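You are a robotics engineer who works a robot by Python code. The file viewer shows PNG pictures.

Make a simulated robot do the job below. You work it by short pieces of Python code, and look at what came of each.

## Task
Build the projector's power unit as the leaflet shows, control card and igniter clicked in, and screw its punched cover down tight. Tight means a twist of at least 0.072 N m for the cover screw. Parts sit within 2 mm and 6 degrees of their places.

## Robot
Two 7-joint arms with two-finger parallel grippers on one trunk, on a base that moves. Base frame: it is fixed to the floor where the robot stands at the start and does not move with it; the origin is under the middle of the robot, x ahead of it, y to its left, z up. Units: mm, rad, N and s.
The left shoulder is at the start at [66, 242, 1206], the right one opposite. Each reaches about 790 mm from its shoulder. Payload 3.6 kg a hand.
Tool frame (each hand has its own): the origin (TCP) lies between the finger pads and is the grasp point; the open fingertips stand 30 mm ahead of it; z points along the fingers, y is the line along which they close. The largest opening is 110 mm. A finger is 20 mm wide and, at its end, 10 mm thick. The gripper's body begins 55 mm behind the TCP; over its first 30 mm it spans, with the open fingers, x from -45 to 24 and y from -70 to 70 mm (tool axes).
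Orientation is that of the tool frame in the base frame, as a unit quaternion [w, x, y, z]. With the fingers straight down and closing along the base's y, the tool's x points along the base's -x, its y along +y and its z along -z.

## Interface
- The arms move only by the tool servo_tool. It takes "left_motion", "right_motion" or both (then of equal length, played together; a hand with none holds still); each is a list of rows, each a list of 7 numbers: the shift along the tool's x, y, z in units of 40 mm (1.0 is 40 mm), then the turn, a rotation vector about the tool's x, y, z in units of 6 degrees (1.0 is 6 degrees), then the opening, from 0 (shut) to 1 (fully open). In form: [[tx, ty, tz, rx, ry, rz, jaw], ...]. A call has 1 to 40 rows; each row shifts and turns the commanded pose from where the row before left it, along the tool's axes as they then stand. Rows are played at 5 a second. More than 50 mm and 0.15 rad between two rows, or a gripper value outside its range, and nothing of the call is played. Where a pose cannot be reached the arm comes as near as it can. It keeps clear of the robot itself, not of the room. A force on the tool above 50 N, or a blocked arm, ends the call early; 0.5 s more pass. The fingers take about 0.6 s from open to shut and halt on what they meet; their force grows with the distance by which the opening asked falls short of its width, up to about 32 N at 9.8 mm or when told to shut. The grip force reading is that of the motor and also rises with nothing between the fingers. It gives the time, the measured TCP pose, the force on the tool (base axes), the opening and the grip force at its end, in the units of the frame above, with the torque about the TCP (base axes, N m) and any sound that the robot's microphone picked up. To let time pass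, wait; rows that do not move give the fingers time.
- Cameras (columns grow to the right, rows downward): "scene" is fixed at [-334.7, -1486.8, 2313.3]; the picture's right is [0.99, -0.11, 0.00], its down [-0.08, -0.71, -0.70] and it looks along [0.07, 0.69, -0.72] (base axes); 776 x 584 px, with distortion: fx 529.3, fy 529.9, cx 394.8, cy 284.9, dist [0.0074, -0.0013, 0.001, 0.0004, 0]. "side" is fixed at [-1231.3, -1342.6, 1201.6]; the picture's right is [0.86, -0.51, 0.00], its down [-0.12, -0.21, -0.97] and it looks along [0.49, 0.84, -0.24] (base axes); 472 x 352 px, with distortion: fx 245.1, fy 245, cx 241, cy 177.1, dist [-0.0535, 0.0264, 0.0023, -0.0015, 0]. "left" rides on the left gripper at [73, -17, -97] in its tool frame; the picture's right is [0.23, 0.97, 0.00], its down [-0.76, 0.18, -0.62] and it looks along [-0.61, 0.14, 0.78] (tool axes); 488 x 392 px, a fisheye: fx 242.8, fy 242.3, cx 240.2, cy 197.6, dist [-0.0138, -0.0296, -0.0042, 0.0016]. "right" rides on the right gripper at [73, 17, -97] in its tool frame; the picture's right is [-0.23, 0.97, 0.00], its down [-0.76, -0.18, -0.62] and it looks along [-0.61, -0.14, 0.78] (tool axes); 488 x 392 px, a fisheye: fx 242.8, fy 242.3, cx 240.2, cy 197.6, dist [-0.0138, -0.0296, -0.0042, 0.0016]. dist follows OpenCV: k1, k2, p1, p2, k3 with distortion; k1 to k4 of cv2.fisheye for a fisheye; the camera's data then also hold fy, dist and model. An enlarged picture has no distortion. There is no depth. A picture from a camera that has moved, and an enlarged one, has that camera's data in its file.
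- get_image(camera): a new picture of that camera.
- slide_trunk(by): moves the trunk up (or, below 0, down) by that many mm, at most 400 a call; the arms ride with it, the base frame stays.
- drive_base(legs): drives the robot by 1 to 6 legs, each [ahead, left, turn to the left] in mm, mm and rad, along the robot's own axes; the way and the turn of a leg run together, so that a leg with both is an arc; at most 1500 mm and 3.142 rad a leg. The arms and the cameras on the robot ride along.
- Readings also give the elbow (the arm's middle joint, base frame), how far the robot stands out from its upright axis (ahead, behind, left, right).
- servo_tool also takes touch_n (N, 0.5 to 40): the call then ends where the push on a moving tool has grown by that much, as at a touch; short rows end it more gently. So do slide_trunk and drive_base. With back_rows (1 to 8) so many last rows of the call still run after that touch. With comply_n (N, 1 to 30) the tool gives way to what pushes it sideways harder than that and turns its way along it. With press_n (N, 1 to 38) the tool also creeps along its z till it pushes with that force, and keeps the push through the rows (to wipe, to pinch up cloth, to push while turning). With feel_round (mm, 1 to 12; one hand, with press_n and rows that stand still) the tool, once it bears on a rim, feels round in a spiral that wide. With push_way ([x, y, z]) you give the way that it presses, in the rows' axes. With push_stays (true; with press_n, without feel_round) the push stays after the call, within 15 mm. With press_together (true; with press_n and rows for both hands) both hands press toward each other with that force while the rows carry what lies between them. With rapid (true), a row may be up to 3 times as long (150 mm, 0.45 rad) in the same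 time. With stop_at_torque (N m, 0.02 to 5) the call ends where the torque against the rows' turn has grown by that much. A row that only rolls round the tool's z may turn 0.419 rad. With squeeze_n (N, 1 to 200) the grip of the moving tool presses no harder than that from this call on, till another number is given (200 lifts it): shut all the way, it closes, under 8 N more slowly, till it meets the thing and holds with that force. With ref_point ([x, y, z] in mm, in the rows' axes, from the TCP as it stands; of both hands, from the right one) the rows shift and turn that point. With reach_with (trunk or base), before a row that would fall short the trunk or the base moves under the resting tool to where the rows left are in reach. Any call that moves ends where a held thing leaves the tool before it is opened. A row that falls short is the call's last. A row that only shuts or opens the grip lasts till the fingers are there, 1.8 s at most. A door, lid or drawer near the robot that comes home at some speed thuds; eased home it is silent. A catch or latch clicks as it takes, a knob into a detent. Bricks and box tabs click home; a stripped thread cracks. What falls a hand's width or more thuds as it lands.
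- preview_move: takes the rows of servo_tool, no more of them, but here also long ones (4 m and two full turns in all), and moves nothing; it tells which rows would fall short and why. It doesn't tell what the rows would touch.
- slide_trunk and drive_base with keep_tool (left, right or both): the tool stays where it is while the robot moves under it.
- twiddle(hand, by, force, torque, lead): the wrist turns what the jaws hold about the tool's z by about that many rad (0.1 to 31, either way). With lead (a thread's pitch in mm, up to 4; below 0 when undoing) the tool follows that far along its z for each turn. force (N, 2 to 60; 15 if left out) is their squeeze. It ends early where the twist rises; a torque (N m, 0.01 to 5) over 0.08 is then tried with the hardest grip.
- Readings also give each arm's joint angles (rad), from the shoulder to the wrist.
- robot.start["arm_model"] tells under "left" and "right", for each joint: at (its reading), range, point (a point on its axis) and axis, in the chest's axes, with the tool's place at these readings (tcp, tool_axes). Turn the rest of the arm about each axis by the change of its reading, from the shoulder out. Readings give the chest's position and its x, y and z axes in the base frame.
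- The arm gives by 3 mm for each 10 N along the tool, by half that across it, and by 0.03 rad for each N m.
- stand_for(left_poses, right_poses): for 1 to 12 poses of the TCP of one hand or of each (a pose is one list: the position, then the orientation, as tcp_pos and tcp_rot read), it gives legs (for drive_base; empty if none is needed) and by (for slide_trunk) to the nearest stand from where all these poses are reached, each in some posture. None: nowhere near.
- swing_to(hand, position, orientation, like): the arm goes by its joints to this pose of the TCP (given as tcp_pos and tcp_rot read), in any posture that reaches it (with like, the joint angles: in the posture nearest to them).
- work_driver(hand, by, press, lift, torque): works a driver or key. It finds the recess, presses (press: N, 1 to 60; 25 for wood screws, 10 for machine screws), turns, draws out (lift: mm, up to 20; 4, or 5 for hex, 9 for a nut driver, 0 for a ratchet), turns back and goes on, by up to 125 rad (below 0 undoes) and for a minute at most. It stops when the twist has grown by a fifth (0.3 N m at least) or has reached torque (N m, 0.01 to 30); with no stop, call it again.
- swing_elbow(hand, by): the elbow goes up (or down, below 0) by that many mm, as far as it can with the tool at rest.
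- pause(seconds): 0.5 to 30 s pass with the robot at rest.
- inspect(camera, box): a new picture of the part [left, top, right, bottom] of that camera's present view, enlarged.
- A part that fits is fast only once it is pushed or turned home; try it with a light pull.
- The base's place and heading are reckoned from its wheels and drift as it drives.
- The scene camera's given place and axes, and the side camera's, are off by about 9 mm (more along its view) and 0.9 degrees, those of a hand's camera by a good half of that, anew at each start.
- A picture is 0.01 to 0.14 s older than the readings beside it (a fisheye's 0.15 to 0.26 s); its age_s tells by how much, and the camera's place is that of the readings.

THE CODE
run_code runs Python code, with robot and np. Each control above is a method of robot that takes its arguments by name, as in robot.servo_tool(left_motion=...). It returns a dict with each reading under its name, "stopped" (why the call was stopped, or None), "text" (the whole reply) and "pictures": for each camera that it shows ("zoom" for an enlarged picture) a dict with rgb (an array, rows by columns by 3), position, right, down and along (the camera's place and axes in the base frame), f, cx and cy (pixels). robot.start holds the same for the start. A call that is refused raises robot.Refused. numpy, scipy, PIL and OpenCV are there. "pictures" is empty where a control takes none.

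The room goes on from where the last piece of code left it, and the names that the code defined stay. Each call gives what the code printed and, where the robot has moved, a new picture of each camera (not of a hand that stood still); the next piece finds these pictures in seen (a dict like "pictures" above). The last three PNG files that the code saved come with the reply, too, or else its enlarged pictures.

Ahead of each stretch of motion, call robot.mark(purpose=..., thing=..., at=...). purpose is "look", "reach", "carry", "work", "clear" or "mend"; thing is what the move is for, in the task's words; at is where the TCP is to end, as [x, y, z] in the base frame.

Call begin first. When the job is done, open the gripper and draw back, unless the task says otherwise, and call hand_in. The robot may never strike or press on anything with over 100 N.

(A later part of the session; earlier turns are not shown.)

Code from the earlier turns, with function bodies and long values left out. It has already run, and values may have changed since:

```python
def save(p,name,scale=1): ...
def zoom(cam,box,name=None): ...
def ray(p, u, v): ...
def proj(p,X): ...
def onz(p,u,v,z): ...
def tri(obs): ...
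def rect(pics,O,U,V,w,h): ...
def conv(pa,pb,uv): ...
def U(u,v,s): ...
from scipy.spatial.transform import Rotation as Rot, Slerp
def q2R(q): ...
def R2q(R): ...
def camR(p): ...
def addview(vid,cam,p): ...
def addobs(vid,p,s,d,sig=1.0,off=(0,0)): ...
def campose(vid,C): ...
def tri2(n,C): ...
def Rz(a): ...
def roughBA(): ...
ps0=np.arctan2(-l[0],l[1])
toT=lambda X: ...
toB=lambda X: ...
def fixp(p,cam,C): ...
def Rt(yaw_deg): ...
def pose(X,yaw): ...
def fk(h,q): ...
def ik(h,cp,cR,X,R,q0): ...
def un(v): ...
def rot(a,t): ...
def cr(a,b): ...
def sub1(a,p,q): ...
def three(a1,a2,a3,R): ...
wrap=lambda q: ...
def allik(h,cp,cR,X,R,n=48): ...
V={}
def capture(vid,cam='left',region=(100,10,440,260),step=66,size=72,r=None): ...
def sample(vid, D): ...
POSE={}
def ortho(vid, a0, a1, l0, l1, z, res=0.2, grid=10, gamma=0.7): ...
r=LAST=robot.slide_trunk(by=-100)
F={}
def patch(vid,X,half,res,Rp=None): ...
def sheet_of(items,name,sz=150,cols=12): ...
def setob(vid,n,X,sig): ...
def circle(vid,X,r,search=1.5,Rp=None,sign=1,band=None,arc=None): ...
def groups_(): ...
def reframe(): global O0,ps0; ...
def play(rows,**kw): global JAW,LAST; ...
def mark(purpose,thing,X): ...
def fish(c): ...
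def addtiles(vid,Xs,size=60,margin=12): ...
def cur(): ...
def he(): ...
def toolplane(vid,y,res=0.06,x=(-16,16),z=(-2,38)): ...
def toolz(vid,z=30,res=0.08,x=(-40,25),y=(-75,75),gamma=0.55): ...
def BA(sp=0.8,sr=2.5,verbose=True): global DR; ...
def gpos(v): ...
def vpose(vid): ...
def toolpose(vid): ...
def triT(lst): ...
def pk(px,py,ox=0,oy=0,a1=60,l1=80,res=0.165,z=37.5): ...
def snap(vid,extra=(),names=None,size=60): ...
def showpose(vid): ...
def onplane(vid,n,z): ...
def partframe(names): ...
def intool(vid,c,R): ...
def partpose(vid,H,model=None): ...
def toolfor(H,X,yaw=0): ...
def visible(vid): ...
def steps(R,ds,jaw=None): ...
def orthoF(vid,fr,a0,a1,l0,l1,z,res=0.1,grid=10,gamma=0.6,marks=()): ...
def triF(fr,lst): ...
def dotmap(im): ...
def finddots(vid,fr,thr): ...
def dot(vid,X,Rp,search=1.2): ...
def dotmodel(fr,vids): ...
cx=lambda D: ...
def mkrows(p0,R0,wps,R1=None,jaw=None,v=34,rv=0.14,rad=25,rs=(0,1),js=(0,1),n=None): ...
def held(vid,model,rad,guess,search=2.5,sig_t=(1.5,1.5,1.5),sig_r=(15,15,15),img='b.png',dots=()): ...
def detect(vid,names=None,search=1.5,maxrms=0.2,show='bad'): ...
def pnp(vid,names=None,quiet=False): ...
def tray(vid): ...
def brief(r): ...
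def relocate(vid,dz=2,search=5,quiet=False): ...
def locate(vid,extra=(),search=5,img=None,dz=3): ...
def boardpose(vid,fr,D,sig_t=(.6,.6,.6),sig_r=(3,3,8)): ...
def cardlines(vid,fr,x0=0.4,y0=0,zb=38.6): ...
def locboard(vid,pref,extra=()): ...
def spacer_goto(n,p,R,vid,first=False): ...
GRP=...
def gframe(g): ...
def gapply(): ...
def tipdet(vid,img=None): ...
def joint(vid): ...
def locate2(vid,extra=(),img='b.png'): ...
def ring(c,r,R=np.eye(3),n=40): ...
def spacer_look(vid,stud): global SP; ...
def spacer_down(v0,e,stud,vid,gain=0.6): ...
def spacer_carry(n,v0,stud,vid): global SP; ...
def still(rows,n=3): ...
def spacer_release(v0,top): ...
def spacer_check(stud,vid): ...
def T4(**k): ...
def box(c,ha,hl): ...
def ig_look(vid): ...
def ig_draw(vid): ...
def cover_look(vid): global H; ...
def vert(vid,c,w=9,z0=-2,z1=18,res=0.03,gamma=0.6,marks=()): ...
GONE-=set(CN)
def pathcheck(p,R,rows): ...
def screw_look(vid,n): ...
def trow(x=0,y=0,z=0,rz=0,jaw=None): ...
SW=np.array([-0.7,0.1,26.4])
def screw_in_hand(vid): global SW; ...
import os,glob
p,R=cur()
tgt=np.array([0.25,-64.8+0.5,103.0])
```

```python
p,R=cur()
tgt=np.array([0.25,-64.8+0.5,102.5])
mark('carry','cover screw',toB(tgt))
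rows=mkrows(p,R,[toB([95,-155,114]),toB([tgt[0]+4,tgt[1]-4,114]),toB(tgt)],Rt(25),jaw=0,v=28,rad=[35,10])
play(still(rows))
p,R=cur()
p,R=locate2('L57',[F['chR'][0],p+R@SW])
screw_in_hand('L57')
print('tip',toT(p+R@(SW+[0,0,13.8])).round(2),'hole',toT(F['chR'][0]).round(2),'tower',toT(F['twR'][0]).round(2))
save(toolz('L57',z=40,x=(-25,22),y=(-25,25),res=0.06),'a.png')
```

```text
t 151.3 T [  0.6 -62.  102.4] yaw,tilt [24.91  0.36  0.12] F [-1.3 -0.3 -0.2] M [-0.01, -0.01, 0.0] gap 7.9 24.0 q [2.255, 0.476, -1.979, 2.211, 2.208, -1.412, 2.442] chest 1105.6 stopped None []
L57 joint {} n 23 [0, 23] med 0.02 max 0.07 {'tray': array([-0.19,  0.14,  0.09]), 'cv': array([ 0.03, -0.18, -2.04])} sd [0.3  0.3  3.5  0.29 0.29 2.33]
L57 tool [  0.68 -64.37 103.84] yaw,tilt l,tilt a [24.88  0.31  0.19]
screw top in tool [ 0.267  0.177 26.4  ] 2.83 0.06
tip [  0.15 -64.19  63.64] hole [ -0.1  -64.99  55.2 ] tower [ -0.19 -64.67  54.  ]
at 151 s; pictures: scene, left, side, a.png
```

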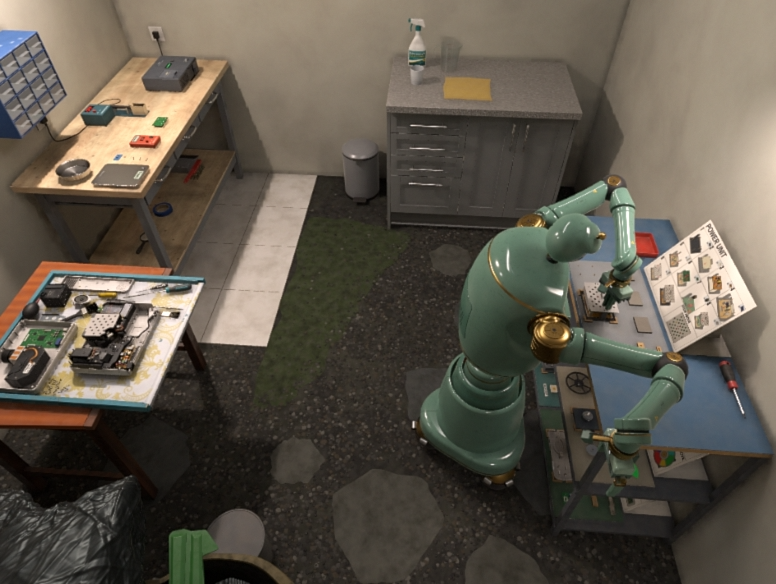

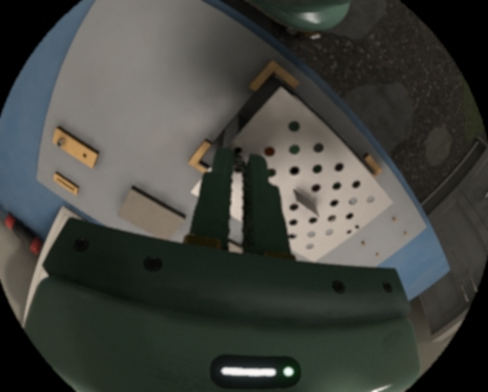

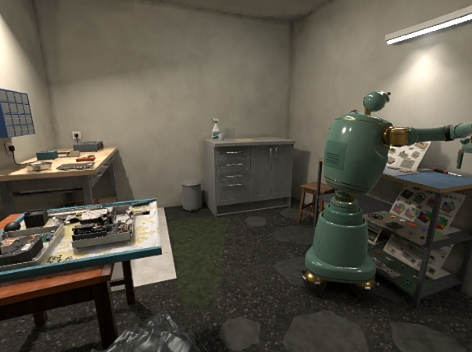

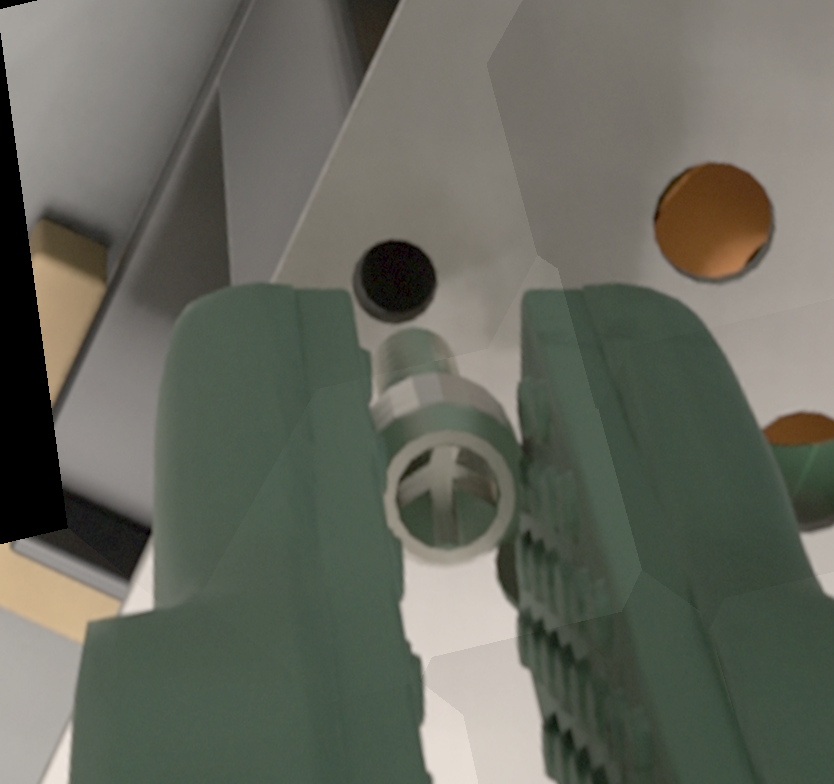

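```python
mark('carry','cover screw',toB([0,-64.8,94]))
p,R=cur()
play(still(steps(R,[[-0.15,-0.15,-2.5],[-0.1,-0.1,-2.5],[-0.05,-0.05,-1.6]])))
def tip_look(vid,h,tw):
    p,R=cur()
    p,R=locate2(vid,[F[h][0],p+R@SW])
    screw_in_hand(vid)
    print('top',toT(p+R@SW).round(2),'tip',toT(p+R@(SW+[0,0,13.8])).round(2),'hole',toT(F[h][0]).round(2),'tower',toT(F[tw][0]).round(2))
    save(toolz(vid,z=40,x=(-16,12),y=(-14,14),res=0.035),'a.png');return p,R
p,R=tip_look('L58','chR','twR')
```

```text
t 152.6 T [  2.3 -64.9  95.6] yaw,tilt [24.78  0.31  0.18] F [0.2 0.9 0.6] M [-0.01, 0.02, -0.01] gap 7.9 23.5 q [2.239, 0.468, -1.988, 2.211, 2.182, -1.401, 2.45] chest 1105.6 stopped None []
L58 joint {} n 21 [0, 21] med 0.02 max 0.07 {'tray': array([-0.19,  0.14,  0.09]), 'cv': array([ 0.12, -0.22, -2.47])} sd [0.3  0.3  3.5  0.31 0.3  2.32]
L58 tool [ -0.35 -65.62  97.22] yaw,tilt l,tilt a [24.83  0.31  0.23]
screw top in tool [ 0.257  0.171 26.4  ] 2.82 0.08
top [ -0.79 -65.47  70.82] tip [ -0.87 -65.41  57.02] hole [ -0.04 -65.03  55.2 ] tower [ -0.19 -64.67  54.  ]
at 153 s; pictures: scene, left, side, a.png
```

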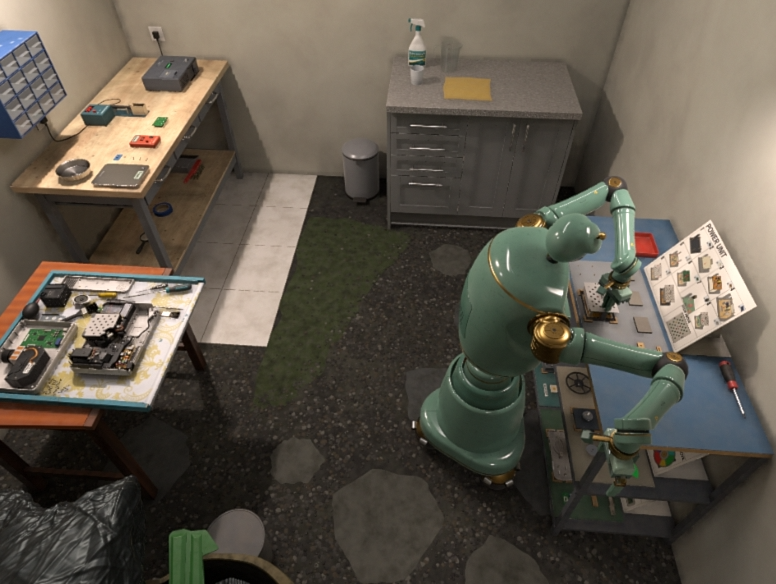

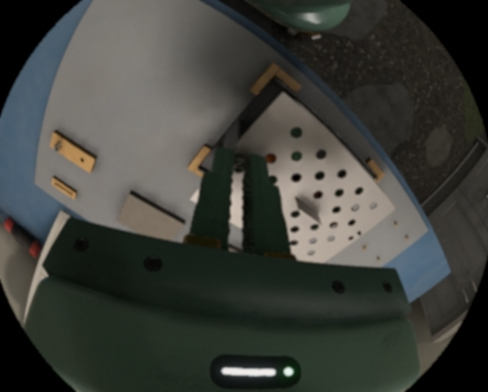

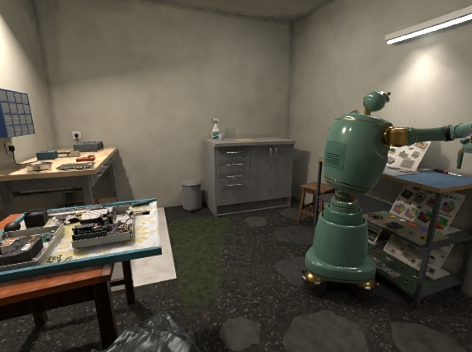

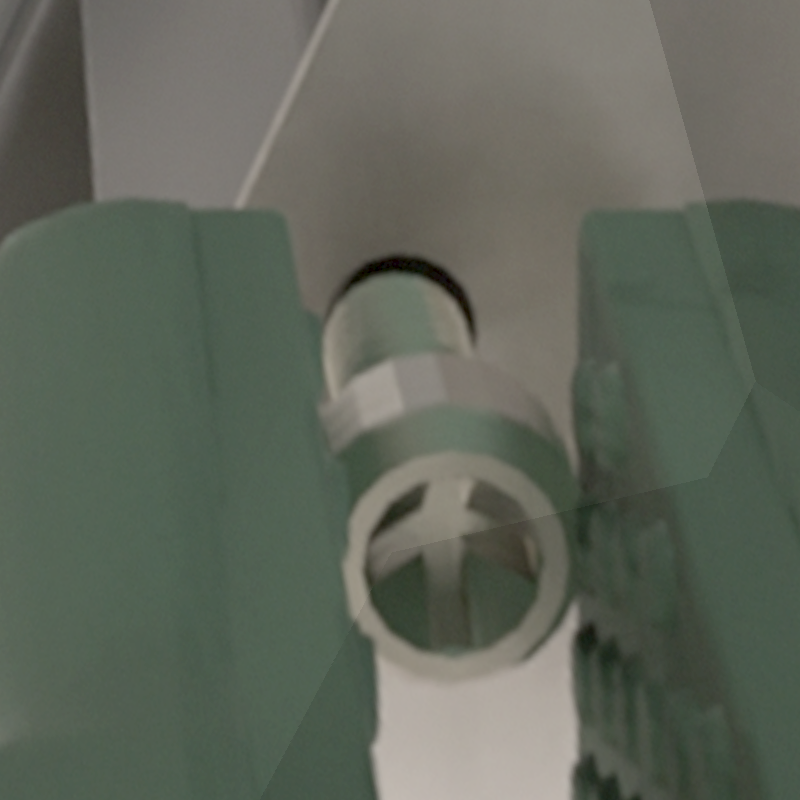

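```python
mark('carry','cover screw',toB([0,-64.8,90]))
p,R=cur()
play(still(steps(R,[[0.35,0.32,-0.6],[0.1,0.1,-0.7],[0,0,-0.8],[0,0,-0.8],[0,0,-0.9],[0,0,-1],[0,0,-1],[0,0,-1],[0,0,-1]])),touch_n=3.5)
p,R=tip_look('L59','chR','twR')
```

```text
t 154.4 T [  2.6 -63.3  93.8] yaw,tilt [24.84  0.41  0.29] F [-1.7  0.2  1.9] M [-0.03, 0.05, 0.01] gap 7.9 23.4 q [2.234, 0.469, -1.991, 2.206, 2.176, -1.4, 2.445] chest 1105.6 stopped stopped in row 6 (left hand): the force on the tool changed by as much as was asked; the commanded pose now lies on the row's line, as far along as the tool got []
L59 joint {} n 23 [0, 23] med 0.02 max 0.05 {'tray': array([-0.19,  0.14,  0.09]), 'cv': array([ 0.18, -0.22, -0.19])} sd [0.3  0.3  3.5  0.3  0.29 2.53]
L59 tool [  1.32 -64.97  94.58] yaw,tilt l,tilt a [24.77  0.33  0.23]
screw top in tool [ 0.267  0.185 26.4  ] 2.83 0.06
top [  0.85 -64.81  68.19] tip [  0.77 -64.75  54.39] hole [  0.17 -65.04  55.2 ] tower [ -0.19 -64.67  54.  ]
at 154 s; pictures: scene, side, a.png
```

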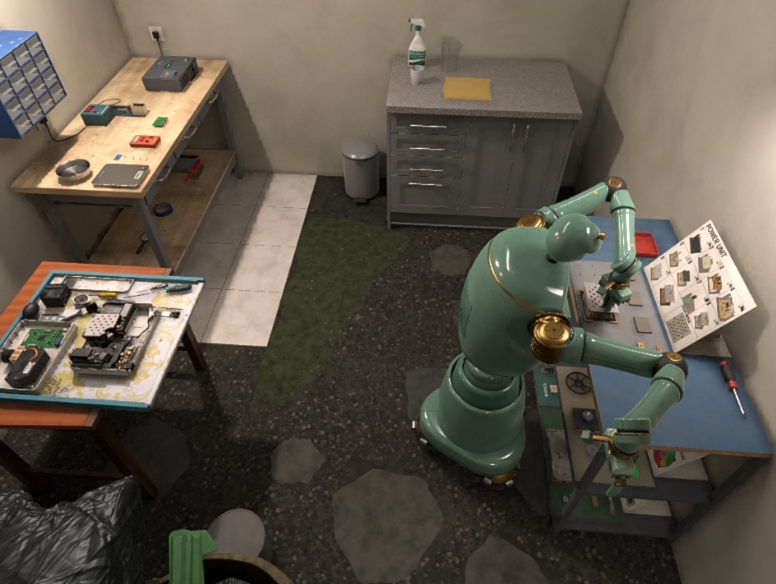

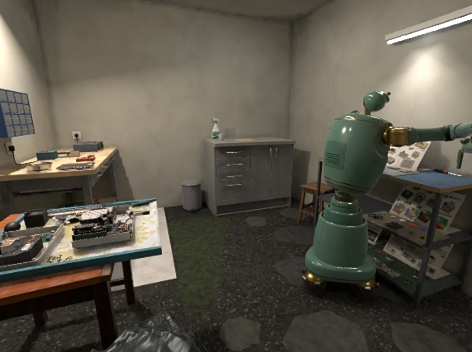

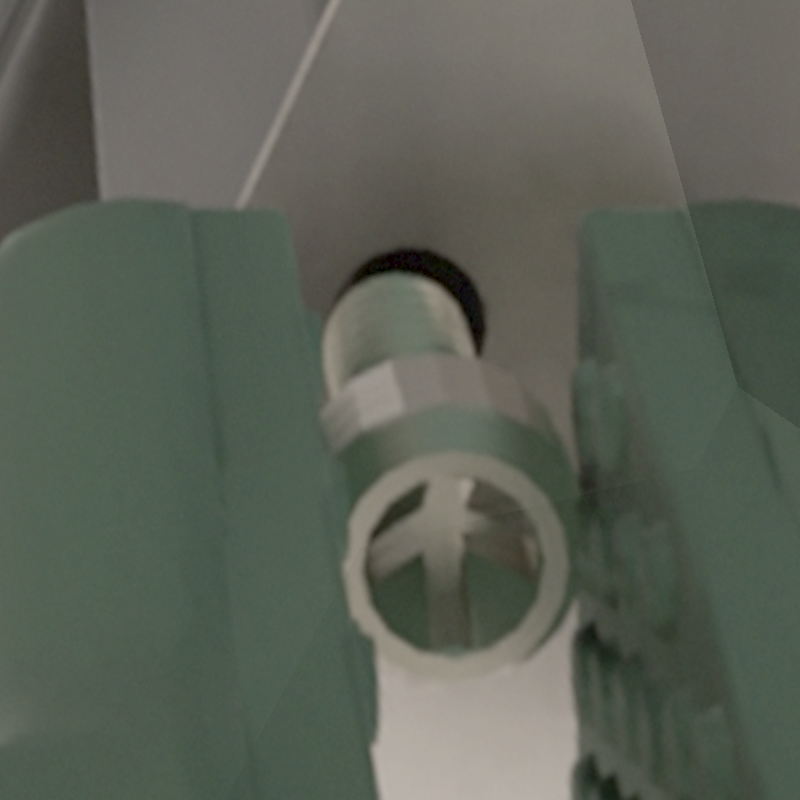

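```python
mark('carry','cover screw',toB([0,-64.8,90]))
p,R=cur()
play(still(steps(R,[[-0.2,0.05,0],[-0.1,0,-0.2],[0,0,-0.4],[0,0,-0.6],[0,0,-0.8],[0,0,-0.8],[0,0,-0.8],[0,0,-1],[0,0,-1]])),touch_n=4)
p,R=tip_look('L60','chR','twR')
```

```text
t 155.9 T [  2.4 -63.6  93.9] yaw,tilt [24.84  0.35  0.27] F [ 0.3  0.1 -1.4] M [-0.01, -0.02, 0.01] gap 7.9 24.0 q [2.234, 0.468, -1.991, 2.21, 2.175, -1.398, 2.449] chest 1105.6 stopped stopped in row 5 (left hand): the force on the tool changed by as much as was asked; the commanded pose now lies on the row's line, as far along as the tool got []
L60 joint {} n 22 [0, 22] med 0.02 max 0.08 {'tray': array([-0.19,  0.14,  0.09]), 'cv': array([ 0.25, -0.23,  0.76])} sd [0.3  0.3  3.5  0.3  0.29 2.32]
L60 tool [  0.92 -65.18  94.3 ] yaw,tilt l,tilt a [24.83  0.32  0.27]
screw top in tool [ 0.266  0.177 26.4  ] 2.83 0.06
top [  0.46 -65.01  67.9 ] tip [  0.39 -64.95  54.1 ] hole [  0.3  -65.05  55.2 ] tower [ -0.19 -64.67  54.  ]
at 156 s; pictures: scene, side, a.png
```

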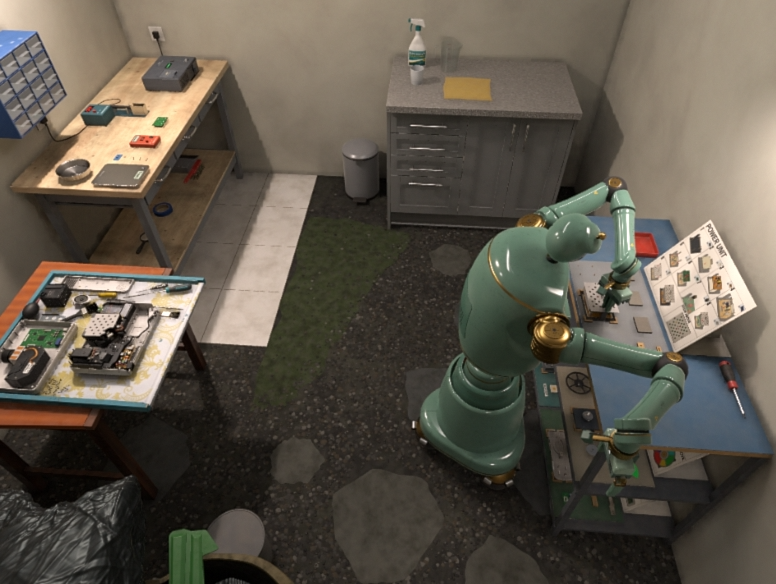

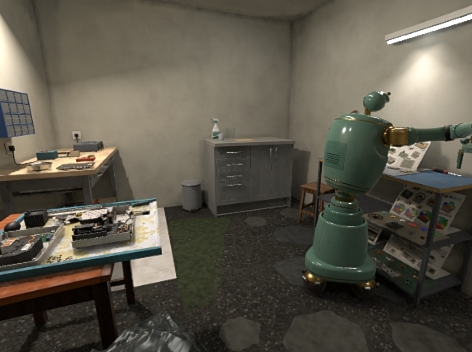

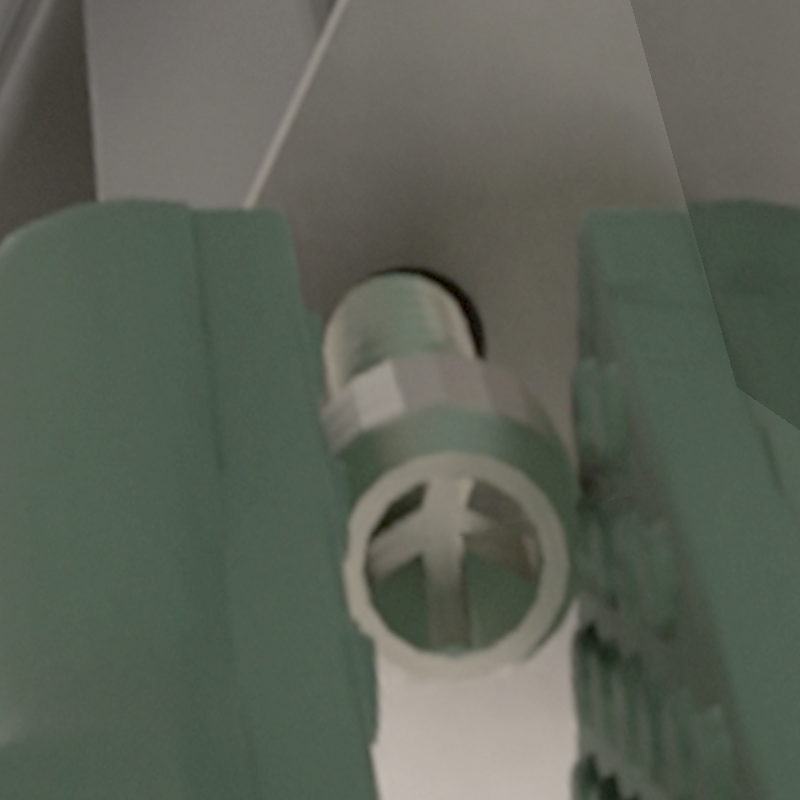

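```python
mark('work','cover screw',toB([0,-64.8,91]))
play([trow()]*6,press_n=4)
print(LAST.get('left_mean force'))
p,R=tip_look('L61','chR','twR')
```

```text
t 157.4 T [  1.9 -63.8  90.8] yaw,tilt [24.88  0.4   0.23] F [-1.4  0.3  2. ] M [0.02, 0.03, -0.02] gap 7.9 23.8 q [2.225, 0.466, -1.997, 2.21, 2.161, -1.393, 2.45] chest 1105.6 stopped None []
[-0.26, 0.81, 1.29]
L61 joint {} n 22 [0, 22] med 0.02 max 0.08 {'tray': array([-0.19,  0.14,  0.09]), 'cv': array([ 0.31, -0.25,  1.83])} sd [0.3  0.3  3.5  0.3  0.29 2.33]
L61 tool [  0.87 -65.16  92.16] yaw,tilt l,tilt a [24.86  0.37  0.25]
screw top in tool [ 0.271  0.18  26.4  ] 2.83 0.06
top [  0.38 -64.99  65.77] tip [  0.29 -64.93  51.97] hole [  0.43 -65.06  55.2 ] tower [ -0.19 -64.67  54.  ]
at 157 s; pictures: scene, left, side, a.png
```

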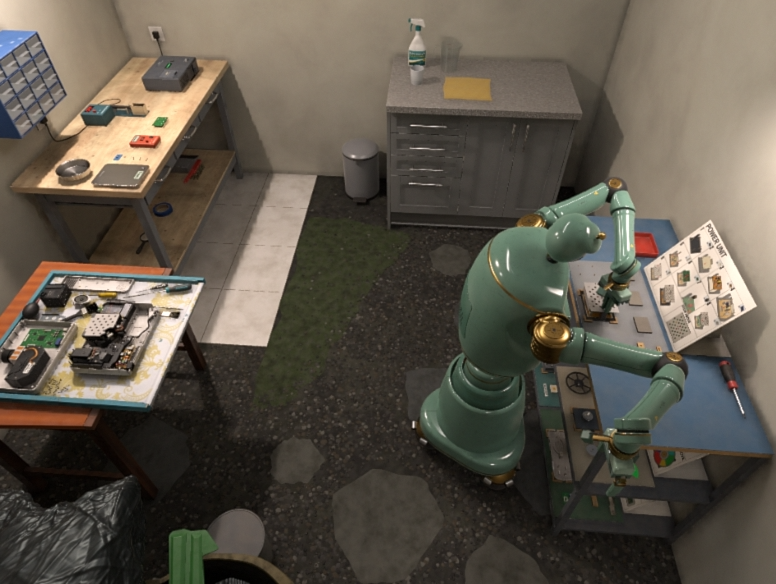

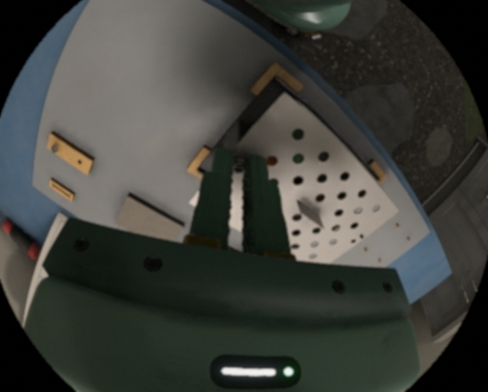

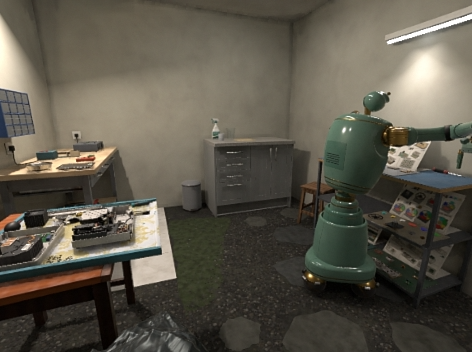

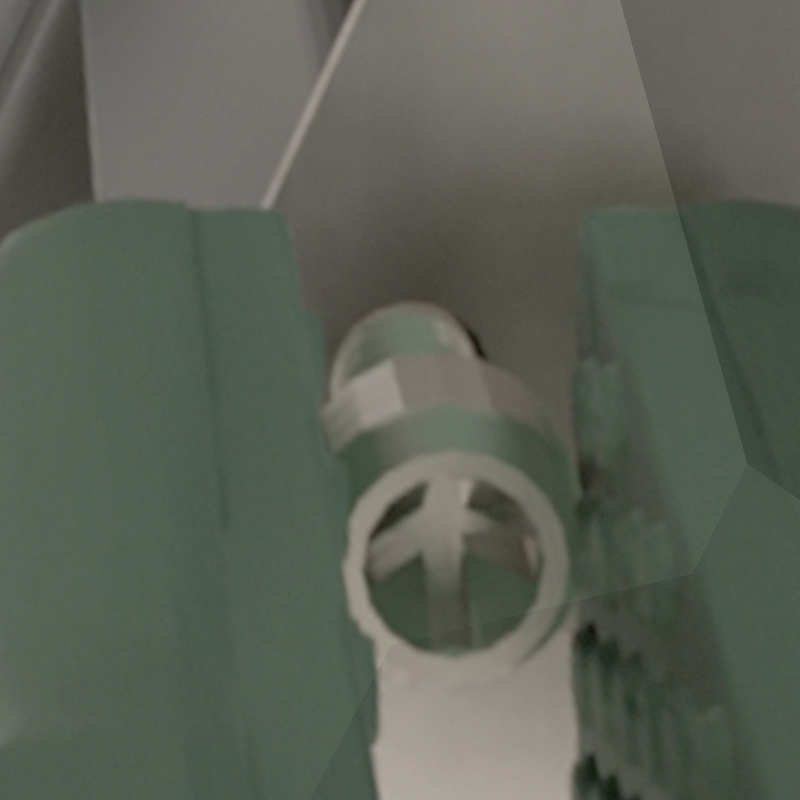

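```python
mark('work','cover screw',toB([0,-64.8,90]))
play(still([trow(rz=d) for d in [6,12,18,20,20,20,20,20,20,16,8]],2),press_n=4,stop_at_torque=0.12)
print(LAST.get('left_mean force'))
p,R=tip_look('L62','chR','twR')
```

```text
t 158.9 T [  1.5 -64.3  90.8] yaw,tilt [-25.71  -0.2   -0.25] F [-1.1 -3.5  1.9] M [-0.08, 0.04, -0.03] gap 7.9 24.2 q [2.107, 0.511, -1.874, 2.22, 2.142, -1.534, 1.651] chest 1105.6 stopped stopped in row 6 (left hand): the torque grew by the amount asked; the commanded pose is now the measured one []
None
L62 joint {} n 2 [0, 2] med 0.02 max 0.02 {'tray': array([-0.19,  0.14,  0.09]), 'cv': array([  0.25,  -0.34, -29.15])} sd [0.3  0.3  3.5  0.3  0.31 3.7 ]
L62 tool [  3.61 -61.88  86.92] yaw,tilt l,tilt a [-25.67  -0.22  -0.31]
screw top in tool [ 1.135 -0.063 26.4  ] 2.82 0.07
top [  2.66 -61.59  60.51] tip [  2.71 -61.67  46.71] hole [ -1.64 -65.13  55.2 ] tower [ -0.19 -64.67  54.  ]
at 159 s; pictures: scene, left, side, a.png
```

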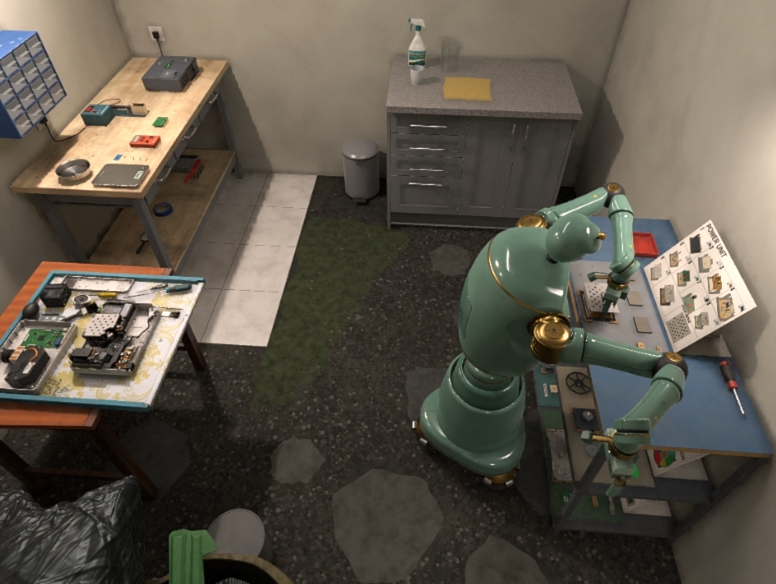

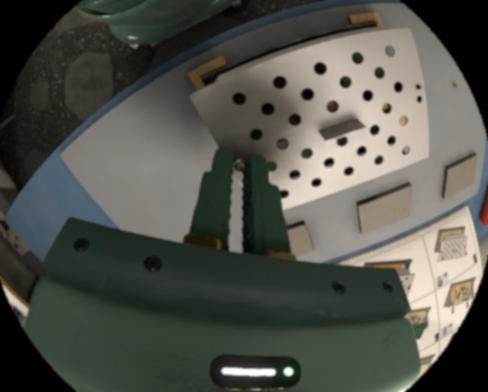

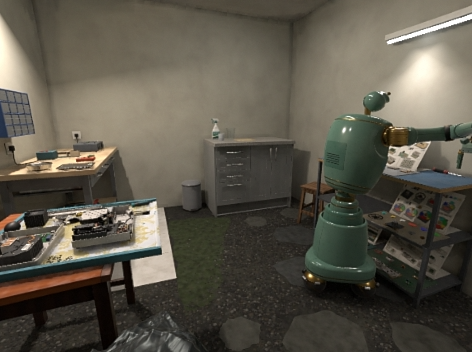

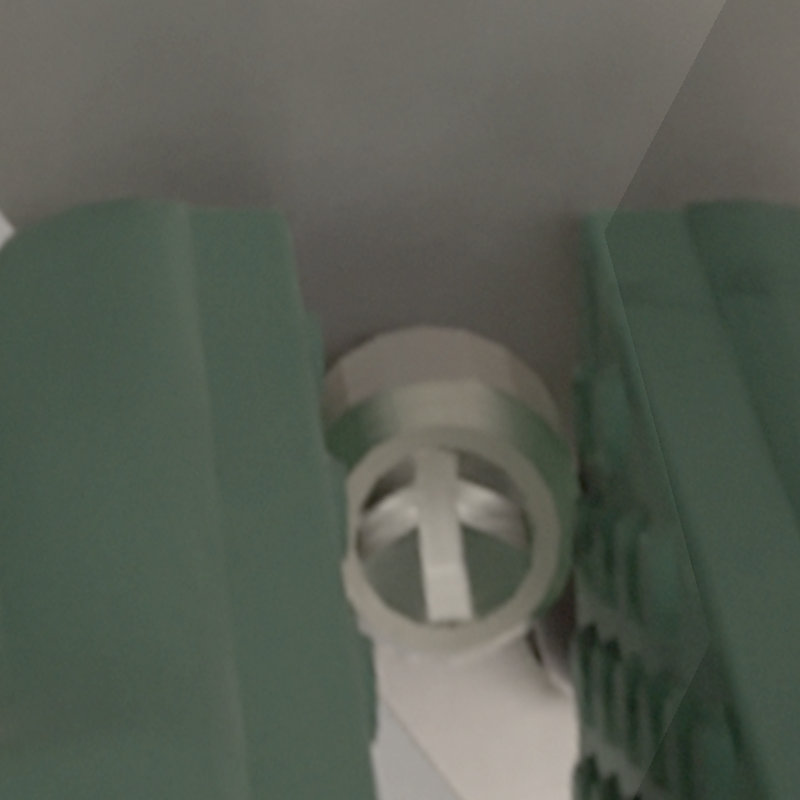

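```python
GRP['cv']['x']=np.array([0.31,-0.25,1.83]);gapply()
p,R=cur()
snap('L63',[F['chR'][0],p+R@SW],names=['twL']);ns=visible('L63');addtiles('L63',[F[n][0] for n in ns])
print(V['L63']['raw'].get('age_s'))
showpose('L63')
im=orthoF('L63',gframe('cv'),-60,60,-80,80,55.2-GRP['cv']['z'],res=0.16,marks=[[gframe('cv')[1].T@(F[n][0]+F[n][1]*np.array([np.cos(t),np.sin(t),0])-gframe('cv')[0]) for t in np.linspace(0,6.3,30)] for n in ns])
save(im,'a.png')
save(toolz('L63',z=40,x=(-16,12),y=(-14,14),res=0.035),'b.png')
```

```text
0.226
L63 tool [  1.3  -63.81  90.75] yaw,tilt l,tilt a [-25.71  -0.2   -0.25]
at 159 s; pictures: a.png, b.png
```

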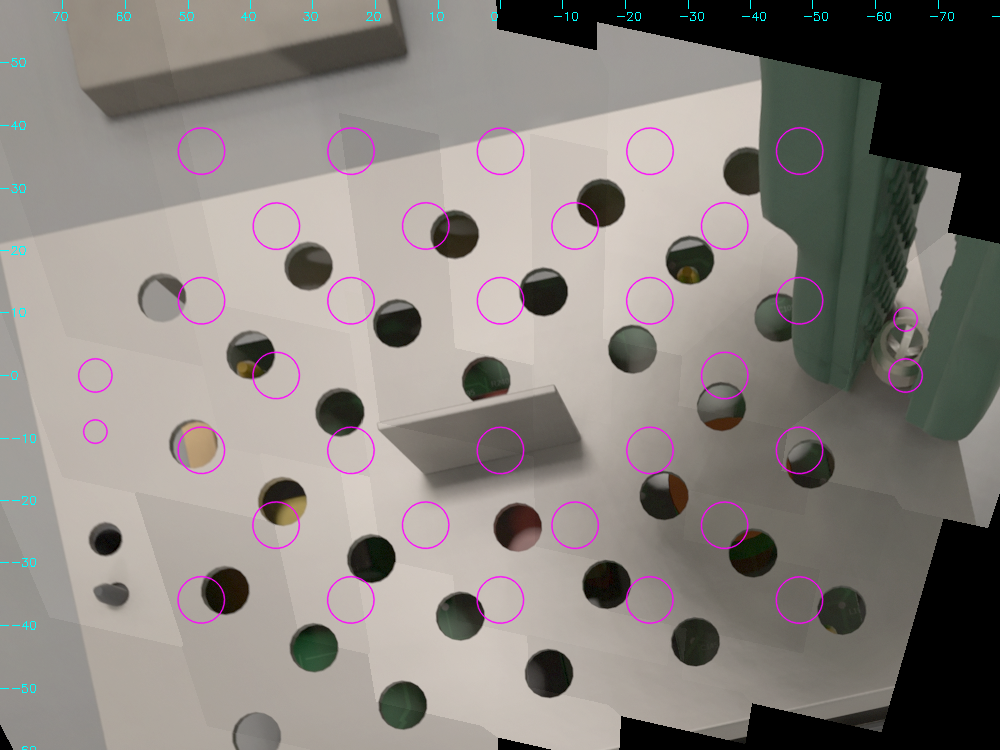

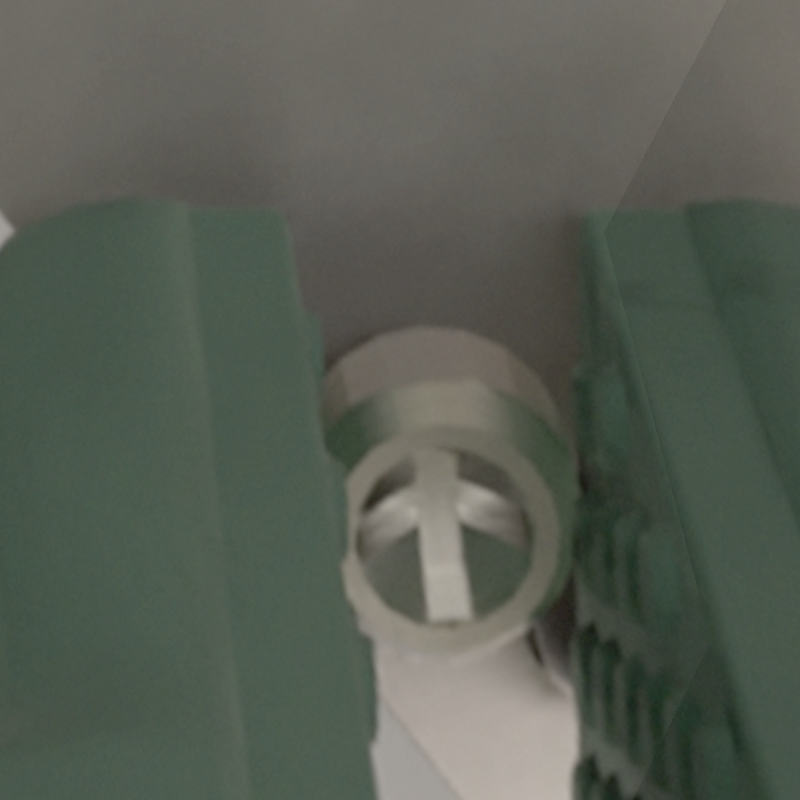

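```python
def reyaw(vid,deg):
    # picture was taken at another roll: turn the whole stored view about the tool axis
    v=V[vid];POSE.pop(vid,None);p,R=toolpose(vid);Q=Rot.from_rotvec(-R[:,2]*np.radians(deg)).as_matrix()
    v['pos']=p+Q@(v['pos']-p);v['R']=Q@v['R']
    for t in v['tiles']:
        t['position']=list(p+Q@(np.array(t['position'])-p))
        for k in ('right','down','along'): t[k]=list(Q@np.array(t[k]))
def refit(vid):
    ns=visible(vid);POSE.pop(vid,None)
    o,R=vpose(vid);POSE[vid]=(o+[0,-1.2,1],R);detect(vid,ns,search=3.5);pnp(vid,quiet=True)
    detect(vid,ns,search=1.6);pnp(vid,quiet=True);detect(vid,ns,search=1.2);joint(vid)
    return showpose(vid)
reyaw('L63',-11.7)
p,R=refit('L63')
print('hole in tool',R.T@(F['chR'][0]-p))
z=zoom('scene',[590,305,620,327],'b.png')
```

```text
L63 joint {} n 29 [0, 29] med 0.02 max 0.07 {'tray': array([-0.19,  0.14,  0.09]), 'cv': array([ 0.36, -0.25,  7.74])} sd [0.3  0.3  3.5  0.3  0.29 3.23]
L63 tool [  0.67 -64.95  90.59] yaw,tilt l,tilt a [-37.55  -0.19  -0.28]
hole in tool [-0.024  0.09  35.393]
at 159 s; pictures: b.png
```

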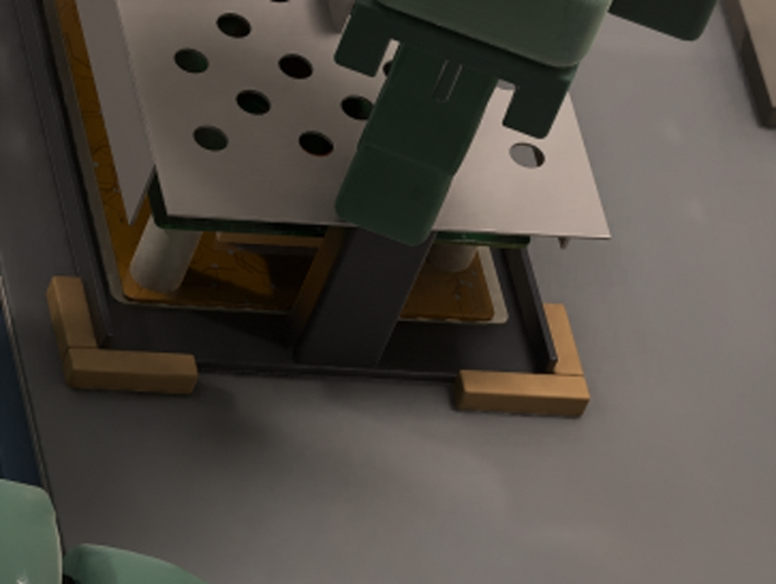

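```python
LAST=robot.pause(seconds=0.5);brief(LAST);print(LAST['text'])
GRP['cv']['x']=np.array([0.31,-0.25,1.83]);gapply()
def head_look(vid,h):
    p,R=cur();p,R=locate2(vid,[F[h][0],p+R@SW]);screw_in_hand(vid)
    o,_=vpose(vid);X=p+R@SW;H=F[h][0];d=X-o
    s=(H-o)[:2]@d[:2]/(d[:2]@d[:2]);Y=o+s*d
    print('hole in tool',(R.T@(H-p)).round(2),'head top if on axis',toT(Y).round(2),'miss',np.linalg.norm((Y-H)[:2]).round(2),'in tool',(R.T@(Y-p)).round(2))
    save(toolz(vid,z=30,x=(-18,14),y=(-18,18),res=0.04),'a.png');return p,R,toT(Y)[2]
p,R,zt=head_look('L64','chR')
```

```text
t 159.4 T [  1.5 -64.3  90.8] yaw,tilt [-25.69  -0.16  -0.26] F [-2.3 -2.6  0.1] M [-0.03, 0.05, -0.03] gap 7.9 23.2 q [2.107, 0.511, -1.874, 2.22, 2.143, -1.534, 1.653] chest 1105.6 stopped None []
time: 159.4
left_tcp_pos: [558.8, -347.8, 916.1]
left_tcp_rot: [0.002, 0.31, 0.951, -0.002]
left_force: [-2.7, -2.1, 0.1]
left_mean force: [-1.86, -1.83, 0.72]
left_wrist_torque: [-0.03, 0.05, -0.03]
left_finger_gap: 7.9
left_gripper_force: 23.2
left_joint angles: [2.107, 0.511, -1.874, 2.22, 2.143, -1.534, 1.653]
left_elbow: [600.7, -70.3, 1178.0]
right_tcp_pos: [294.0, -957.0, 992.6]
right_tcp_rot: [0.0, 0.09, 0.996, -0.001]
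right_force: [-1.0, 0.0, 0.0]
right_mean force: [0.31, 0.37, 0.04]
right_wrist_torque: [0.02, -0.01, -0.02]
right_finger_gap: 110.1
right_gripper_force: 0.0
right_joint angles: [1.852, 0.192, 1.314, 2.096, 0.632, 2.19, 0.061]
right_elbow: [502.4, -762.0, 1123.4]
trunk travel left (down, up): [-220.0, 543.0]
robot x, y, heading: [162.8, -365.4, -0.186]
stands out: [468.0, 322.0, 436.0, 627.0]
chest position: [244.4, -380.7, 1105.6]
chest axes: [[0.9576, -0.1749, -0.2288], [0.1798, 0.9837, 0.0004], [0.225, -0.0415, 0.9735]]
L64 joint {} n 28 [0, 28] med 0.02 max 0.07 {'tray': array([-0.19,  0.14,  0.09]), 'cv': array([ 0.37, -0.26,  1.95])} sd [0.3  0.3  3.5  0.3  0.29 2.29]
L64 tool [  0.35 -64.91  90.62] yaw,tilt l,tilt a [-25.67  -0.19  -0.25]
screw top in tool [ 1.11  -0.031 26.4  ] 2.82 0.05
hole in tool [-0.03  0.   35.42] head top if on axis [  0.55 -64.86  62.29] miss 0.22 in tool [-0.02  0.2  28.33]
at 159 s; pictures: scene, side, a.png
```

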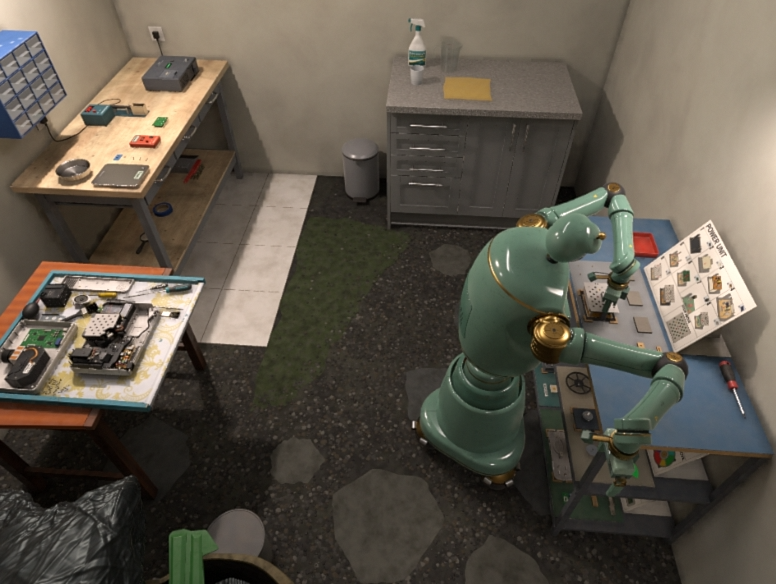

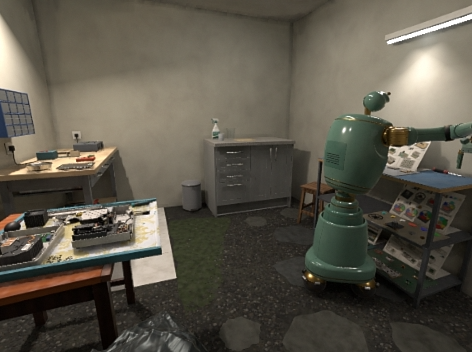

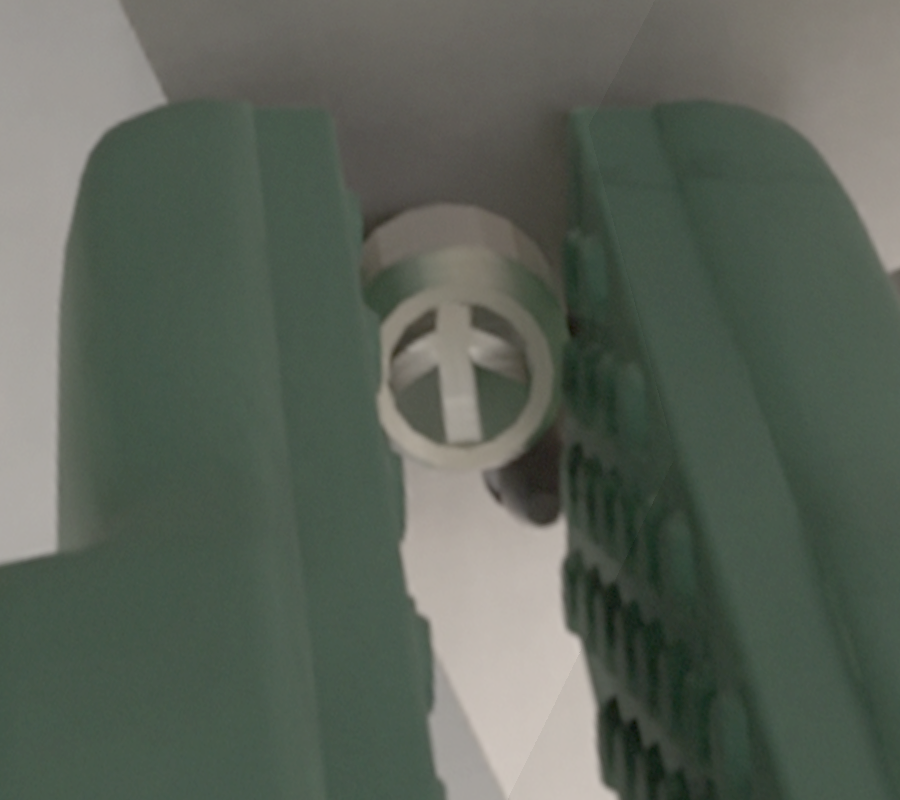

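```python
mark('work','cover screw',toB([0.3,-64.9,90.4]))
ds=[6,12,16,18,18,18,18,18,16,10,4.3]
play(still([trow(rz=d) for d in ds],3),stop_at_torque=0.15)
print(LAST.get('left_mean force'))
if LAST['stopped'] is None: p,R,zt=head_look('L65','chR')
```

```text
t 162.3 T [ -0.6 -62.9  89.9] yaw,tilt [-179.77    0.18    0.14] F [-6.5  0.1  1.2] M [0.07, 0.2, -0.04] gap 7.8 23.4 q [1.696, 0.541, -1.461, 2.217, 2.231, -2.058, -0.778] chest 1107.3 stopped None []
[-5.45, 1.81, 1.65]
L65 joint {} n 28 [0, 28] med 0.02 max 0.05 {'tray': array([-0.19,  0.14,  0.09]), 'cv': array([ 0.36, -0.23,  2.17])} sd [0.3  0.3  3.5  0.29 0.29 2.29]
L65 tool [ -0.09 -64.68  90.44] yaw,tilt l,tilt a [-179.79    0.02    0.14]
screw top in tool [ 0.993 -0.061 26.4  ] 2.82 0.29
hole in tool [ 0.6   0.46 35.24] head top if on axis [  0.42 -64.64  63.23] miss 0.41 in tool [ 0.52  0.04 27.21]
at 162 s; pictures: scene, left, side, a.png
```

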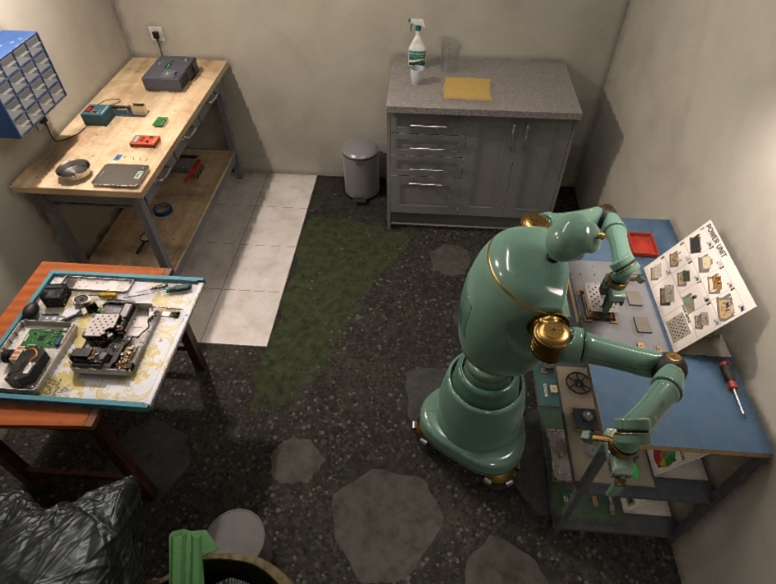

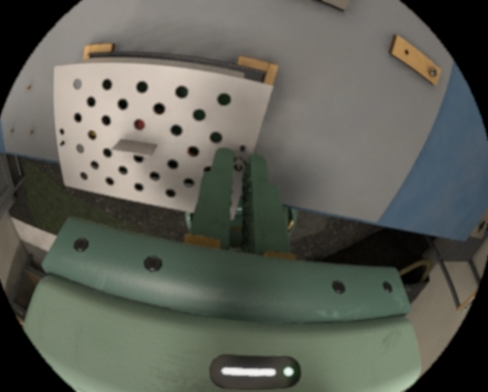

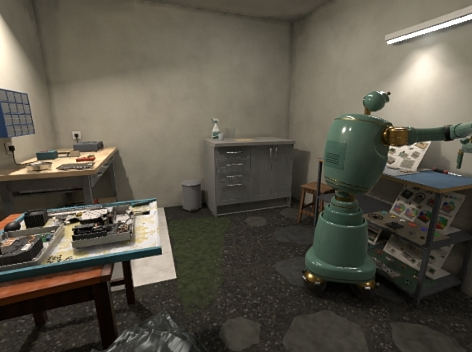

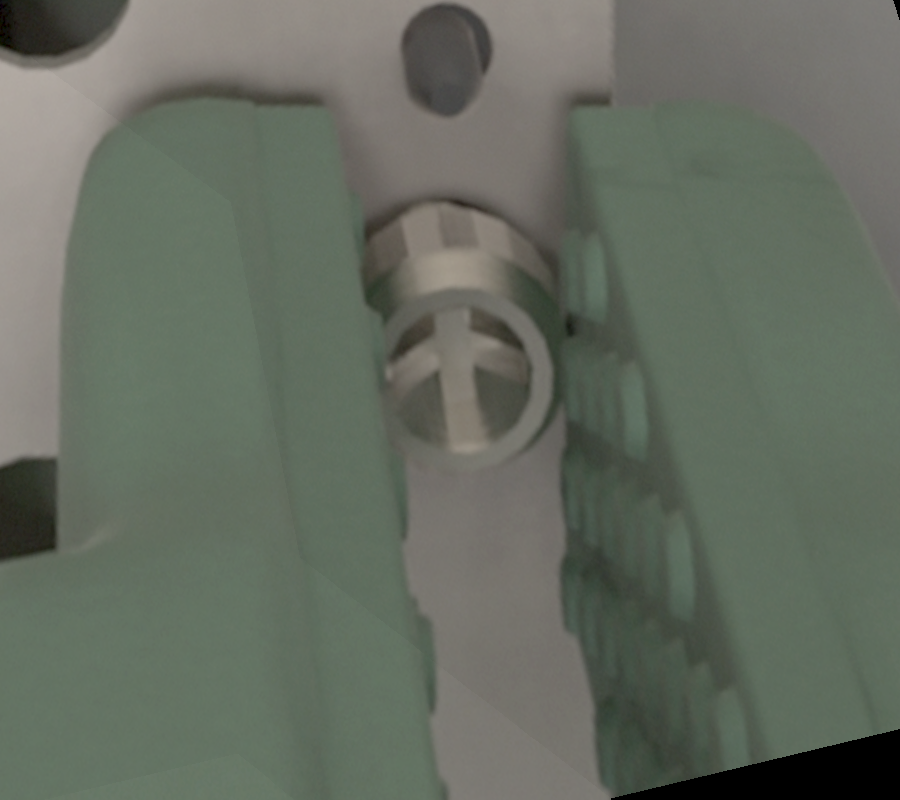

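```python
def rollrows(R,ds,shift=(0,0,0),jaw=None,fr=None):
    # roll by ds (deg, + = clockwise), with a tray-frame shift spread over the rows
    rows=[];tot=np.sum(np.abs(ds));fr=np.abs(ds)/tot if fr is None else fr
    for d,f in zip(ds,fr):
        t=R.T@Rz(ps0)@np.array(shift,float)*f;rows.append(trow(*t,rz=d,jaw=jaw));R=R@Rot.from_rotvec([0,0,np.radians(d)]).as_matrix()
    return rows
p,R=cur()
rows=rollrows(R,[6,8],(-0.6,0.1,-0.1))+[trow(rz=d) for d in [16,20,20,14,6]]
mark('work','cover screw',toB([0.1,-64.8,90.2]))
play(still(rows,3),stop_at_torque=0.15)
print(LAST.get('left_mean force'))
if LAST['stopped'] is None: p,R,zt=head_look('L66','chR')
```

```text
t 165.2 T [  0.5 -63.   89.2] yaw,tilt [90.15  0.21 -0.02] F [-3.3  3.4  1.5] M [0.1, 0.08, 0.0] gap 7.8 23.6 q [1.482, 0.499, -1.234, 2.218, 2.361, -2.402, -2.149] chest 1106.5 stopped None []
[-2.08, 2.96, 1.39]
L66 joint {} n 4 [0, 4] med 0.01 max 0.02 {'tray': array([-0.19,  0.14,  0.09]), 'cv': array([ 0.39, -0.22,  3.25])} sd [0.3  0.3  3.5  0.29 0.29 2.52]
L66 tool [  0.5  -64.73  90.57] yaw,tilt l,tilt a [90.11  0.23  0.03]
screw top in tool [ 0.997 -0.05  26.4  ] 2.79 0.06
hole in tool [ 0.32 -0.24 35.37] head top if on axis [  0.32 -65.1   63.11] miss 0.29 in tool [ 0.38  0.08 27.45]
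at 165 s; pictures: scene, left, side, a.png
```

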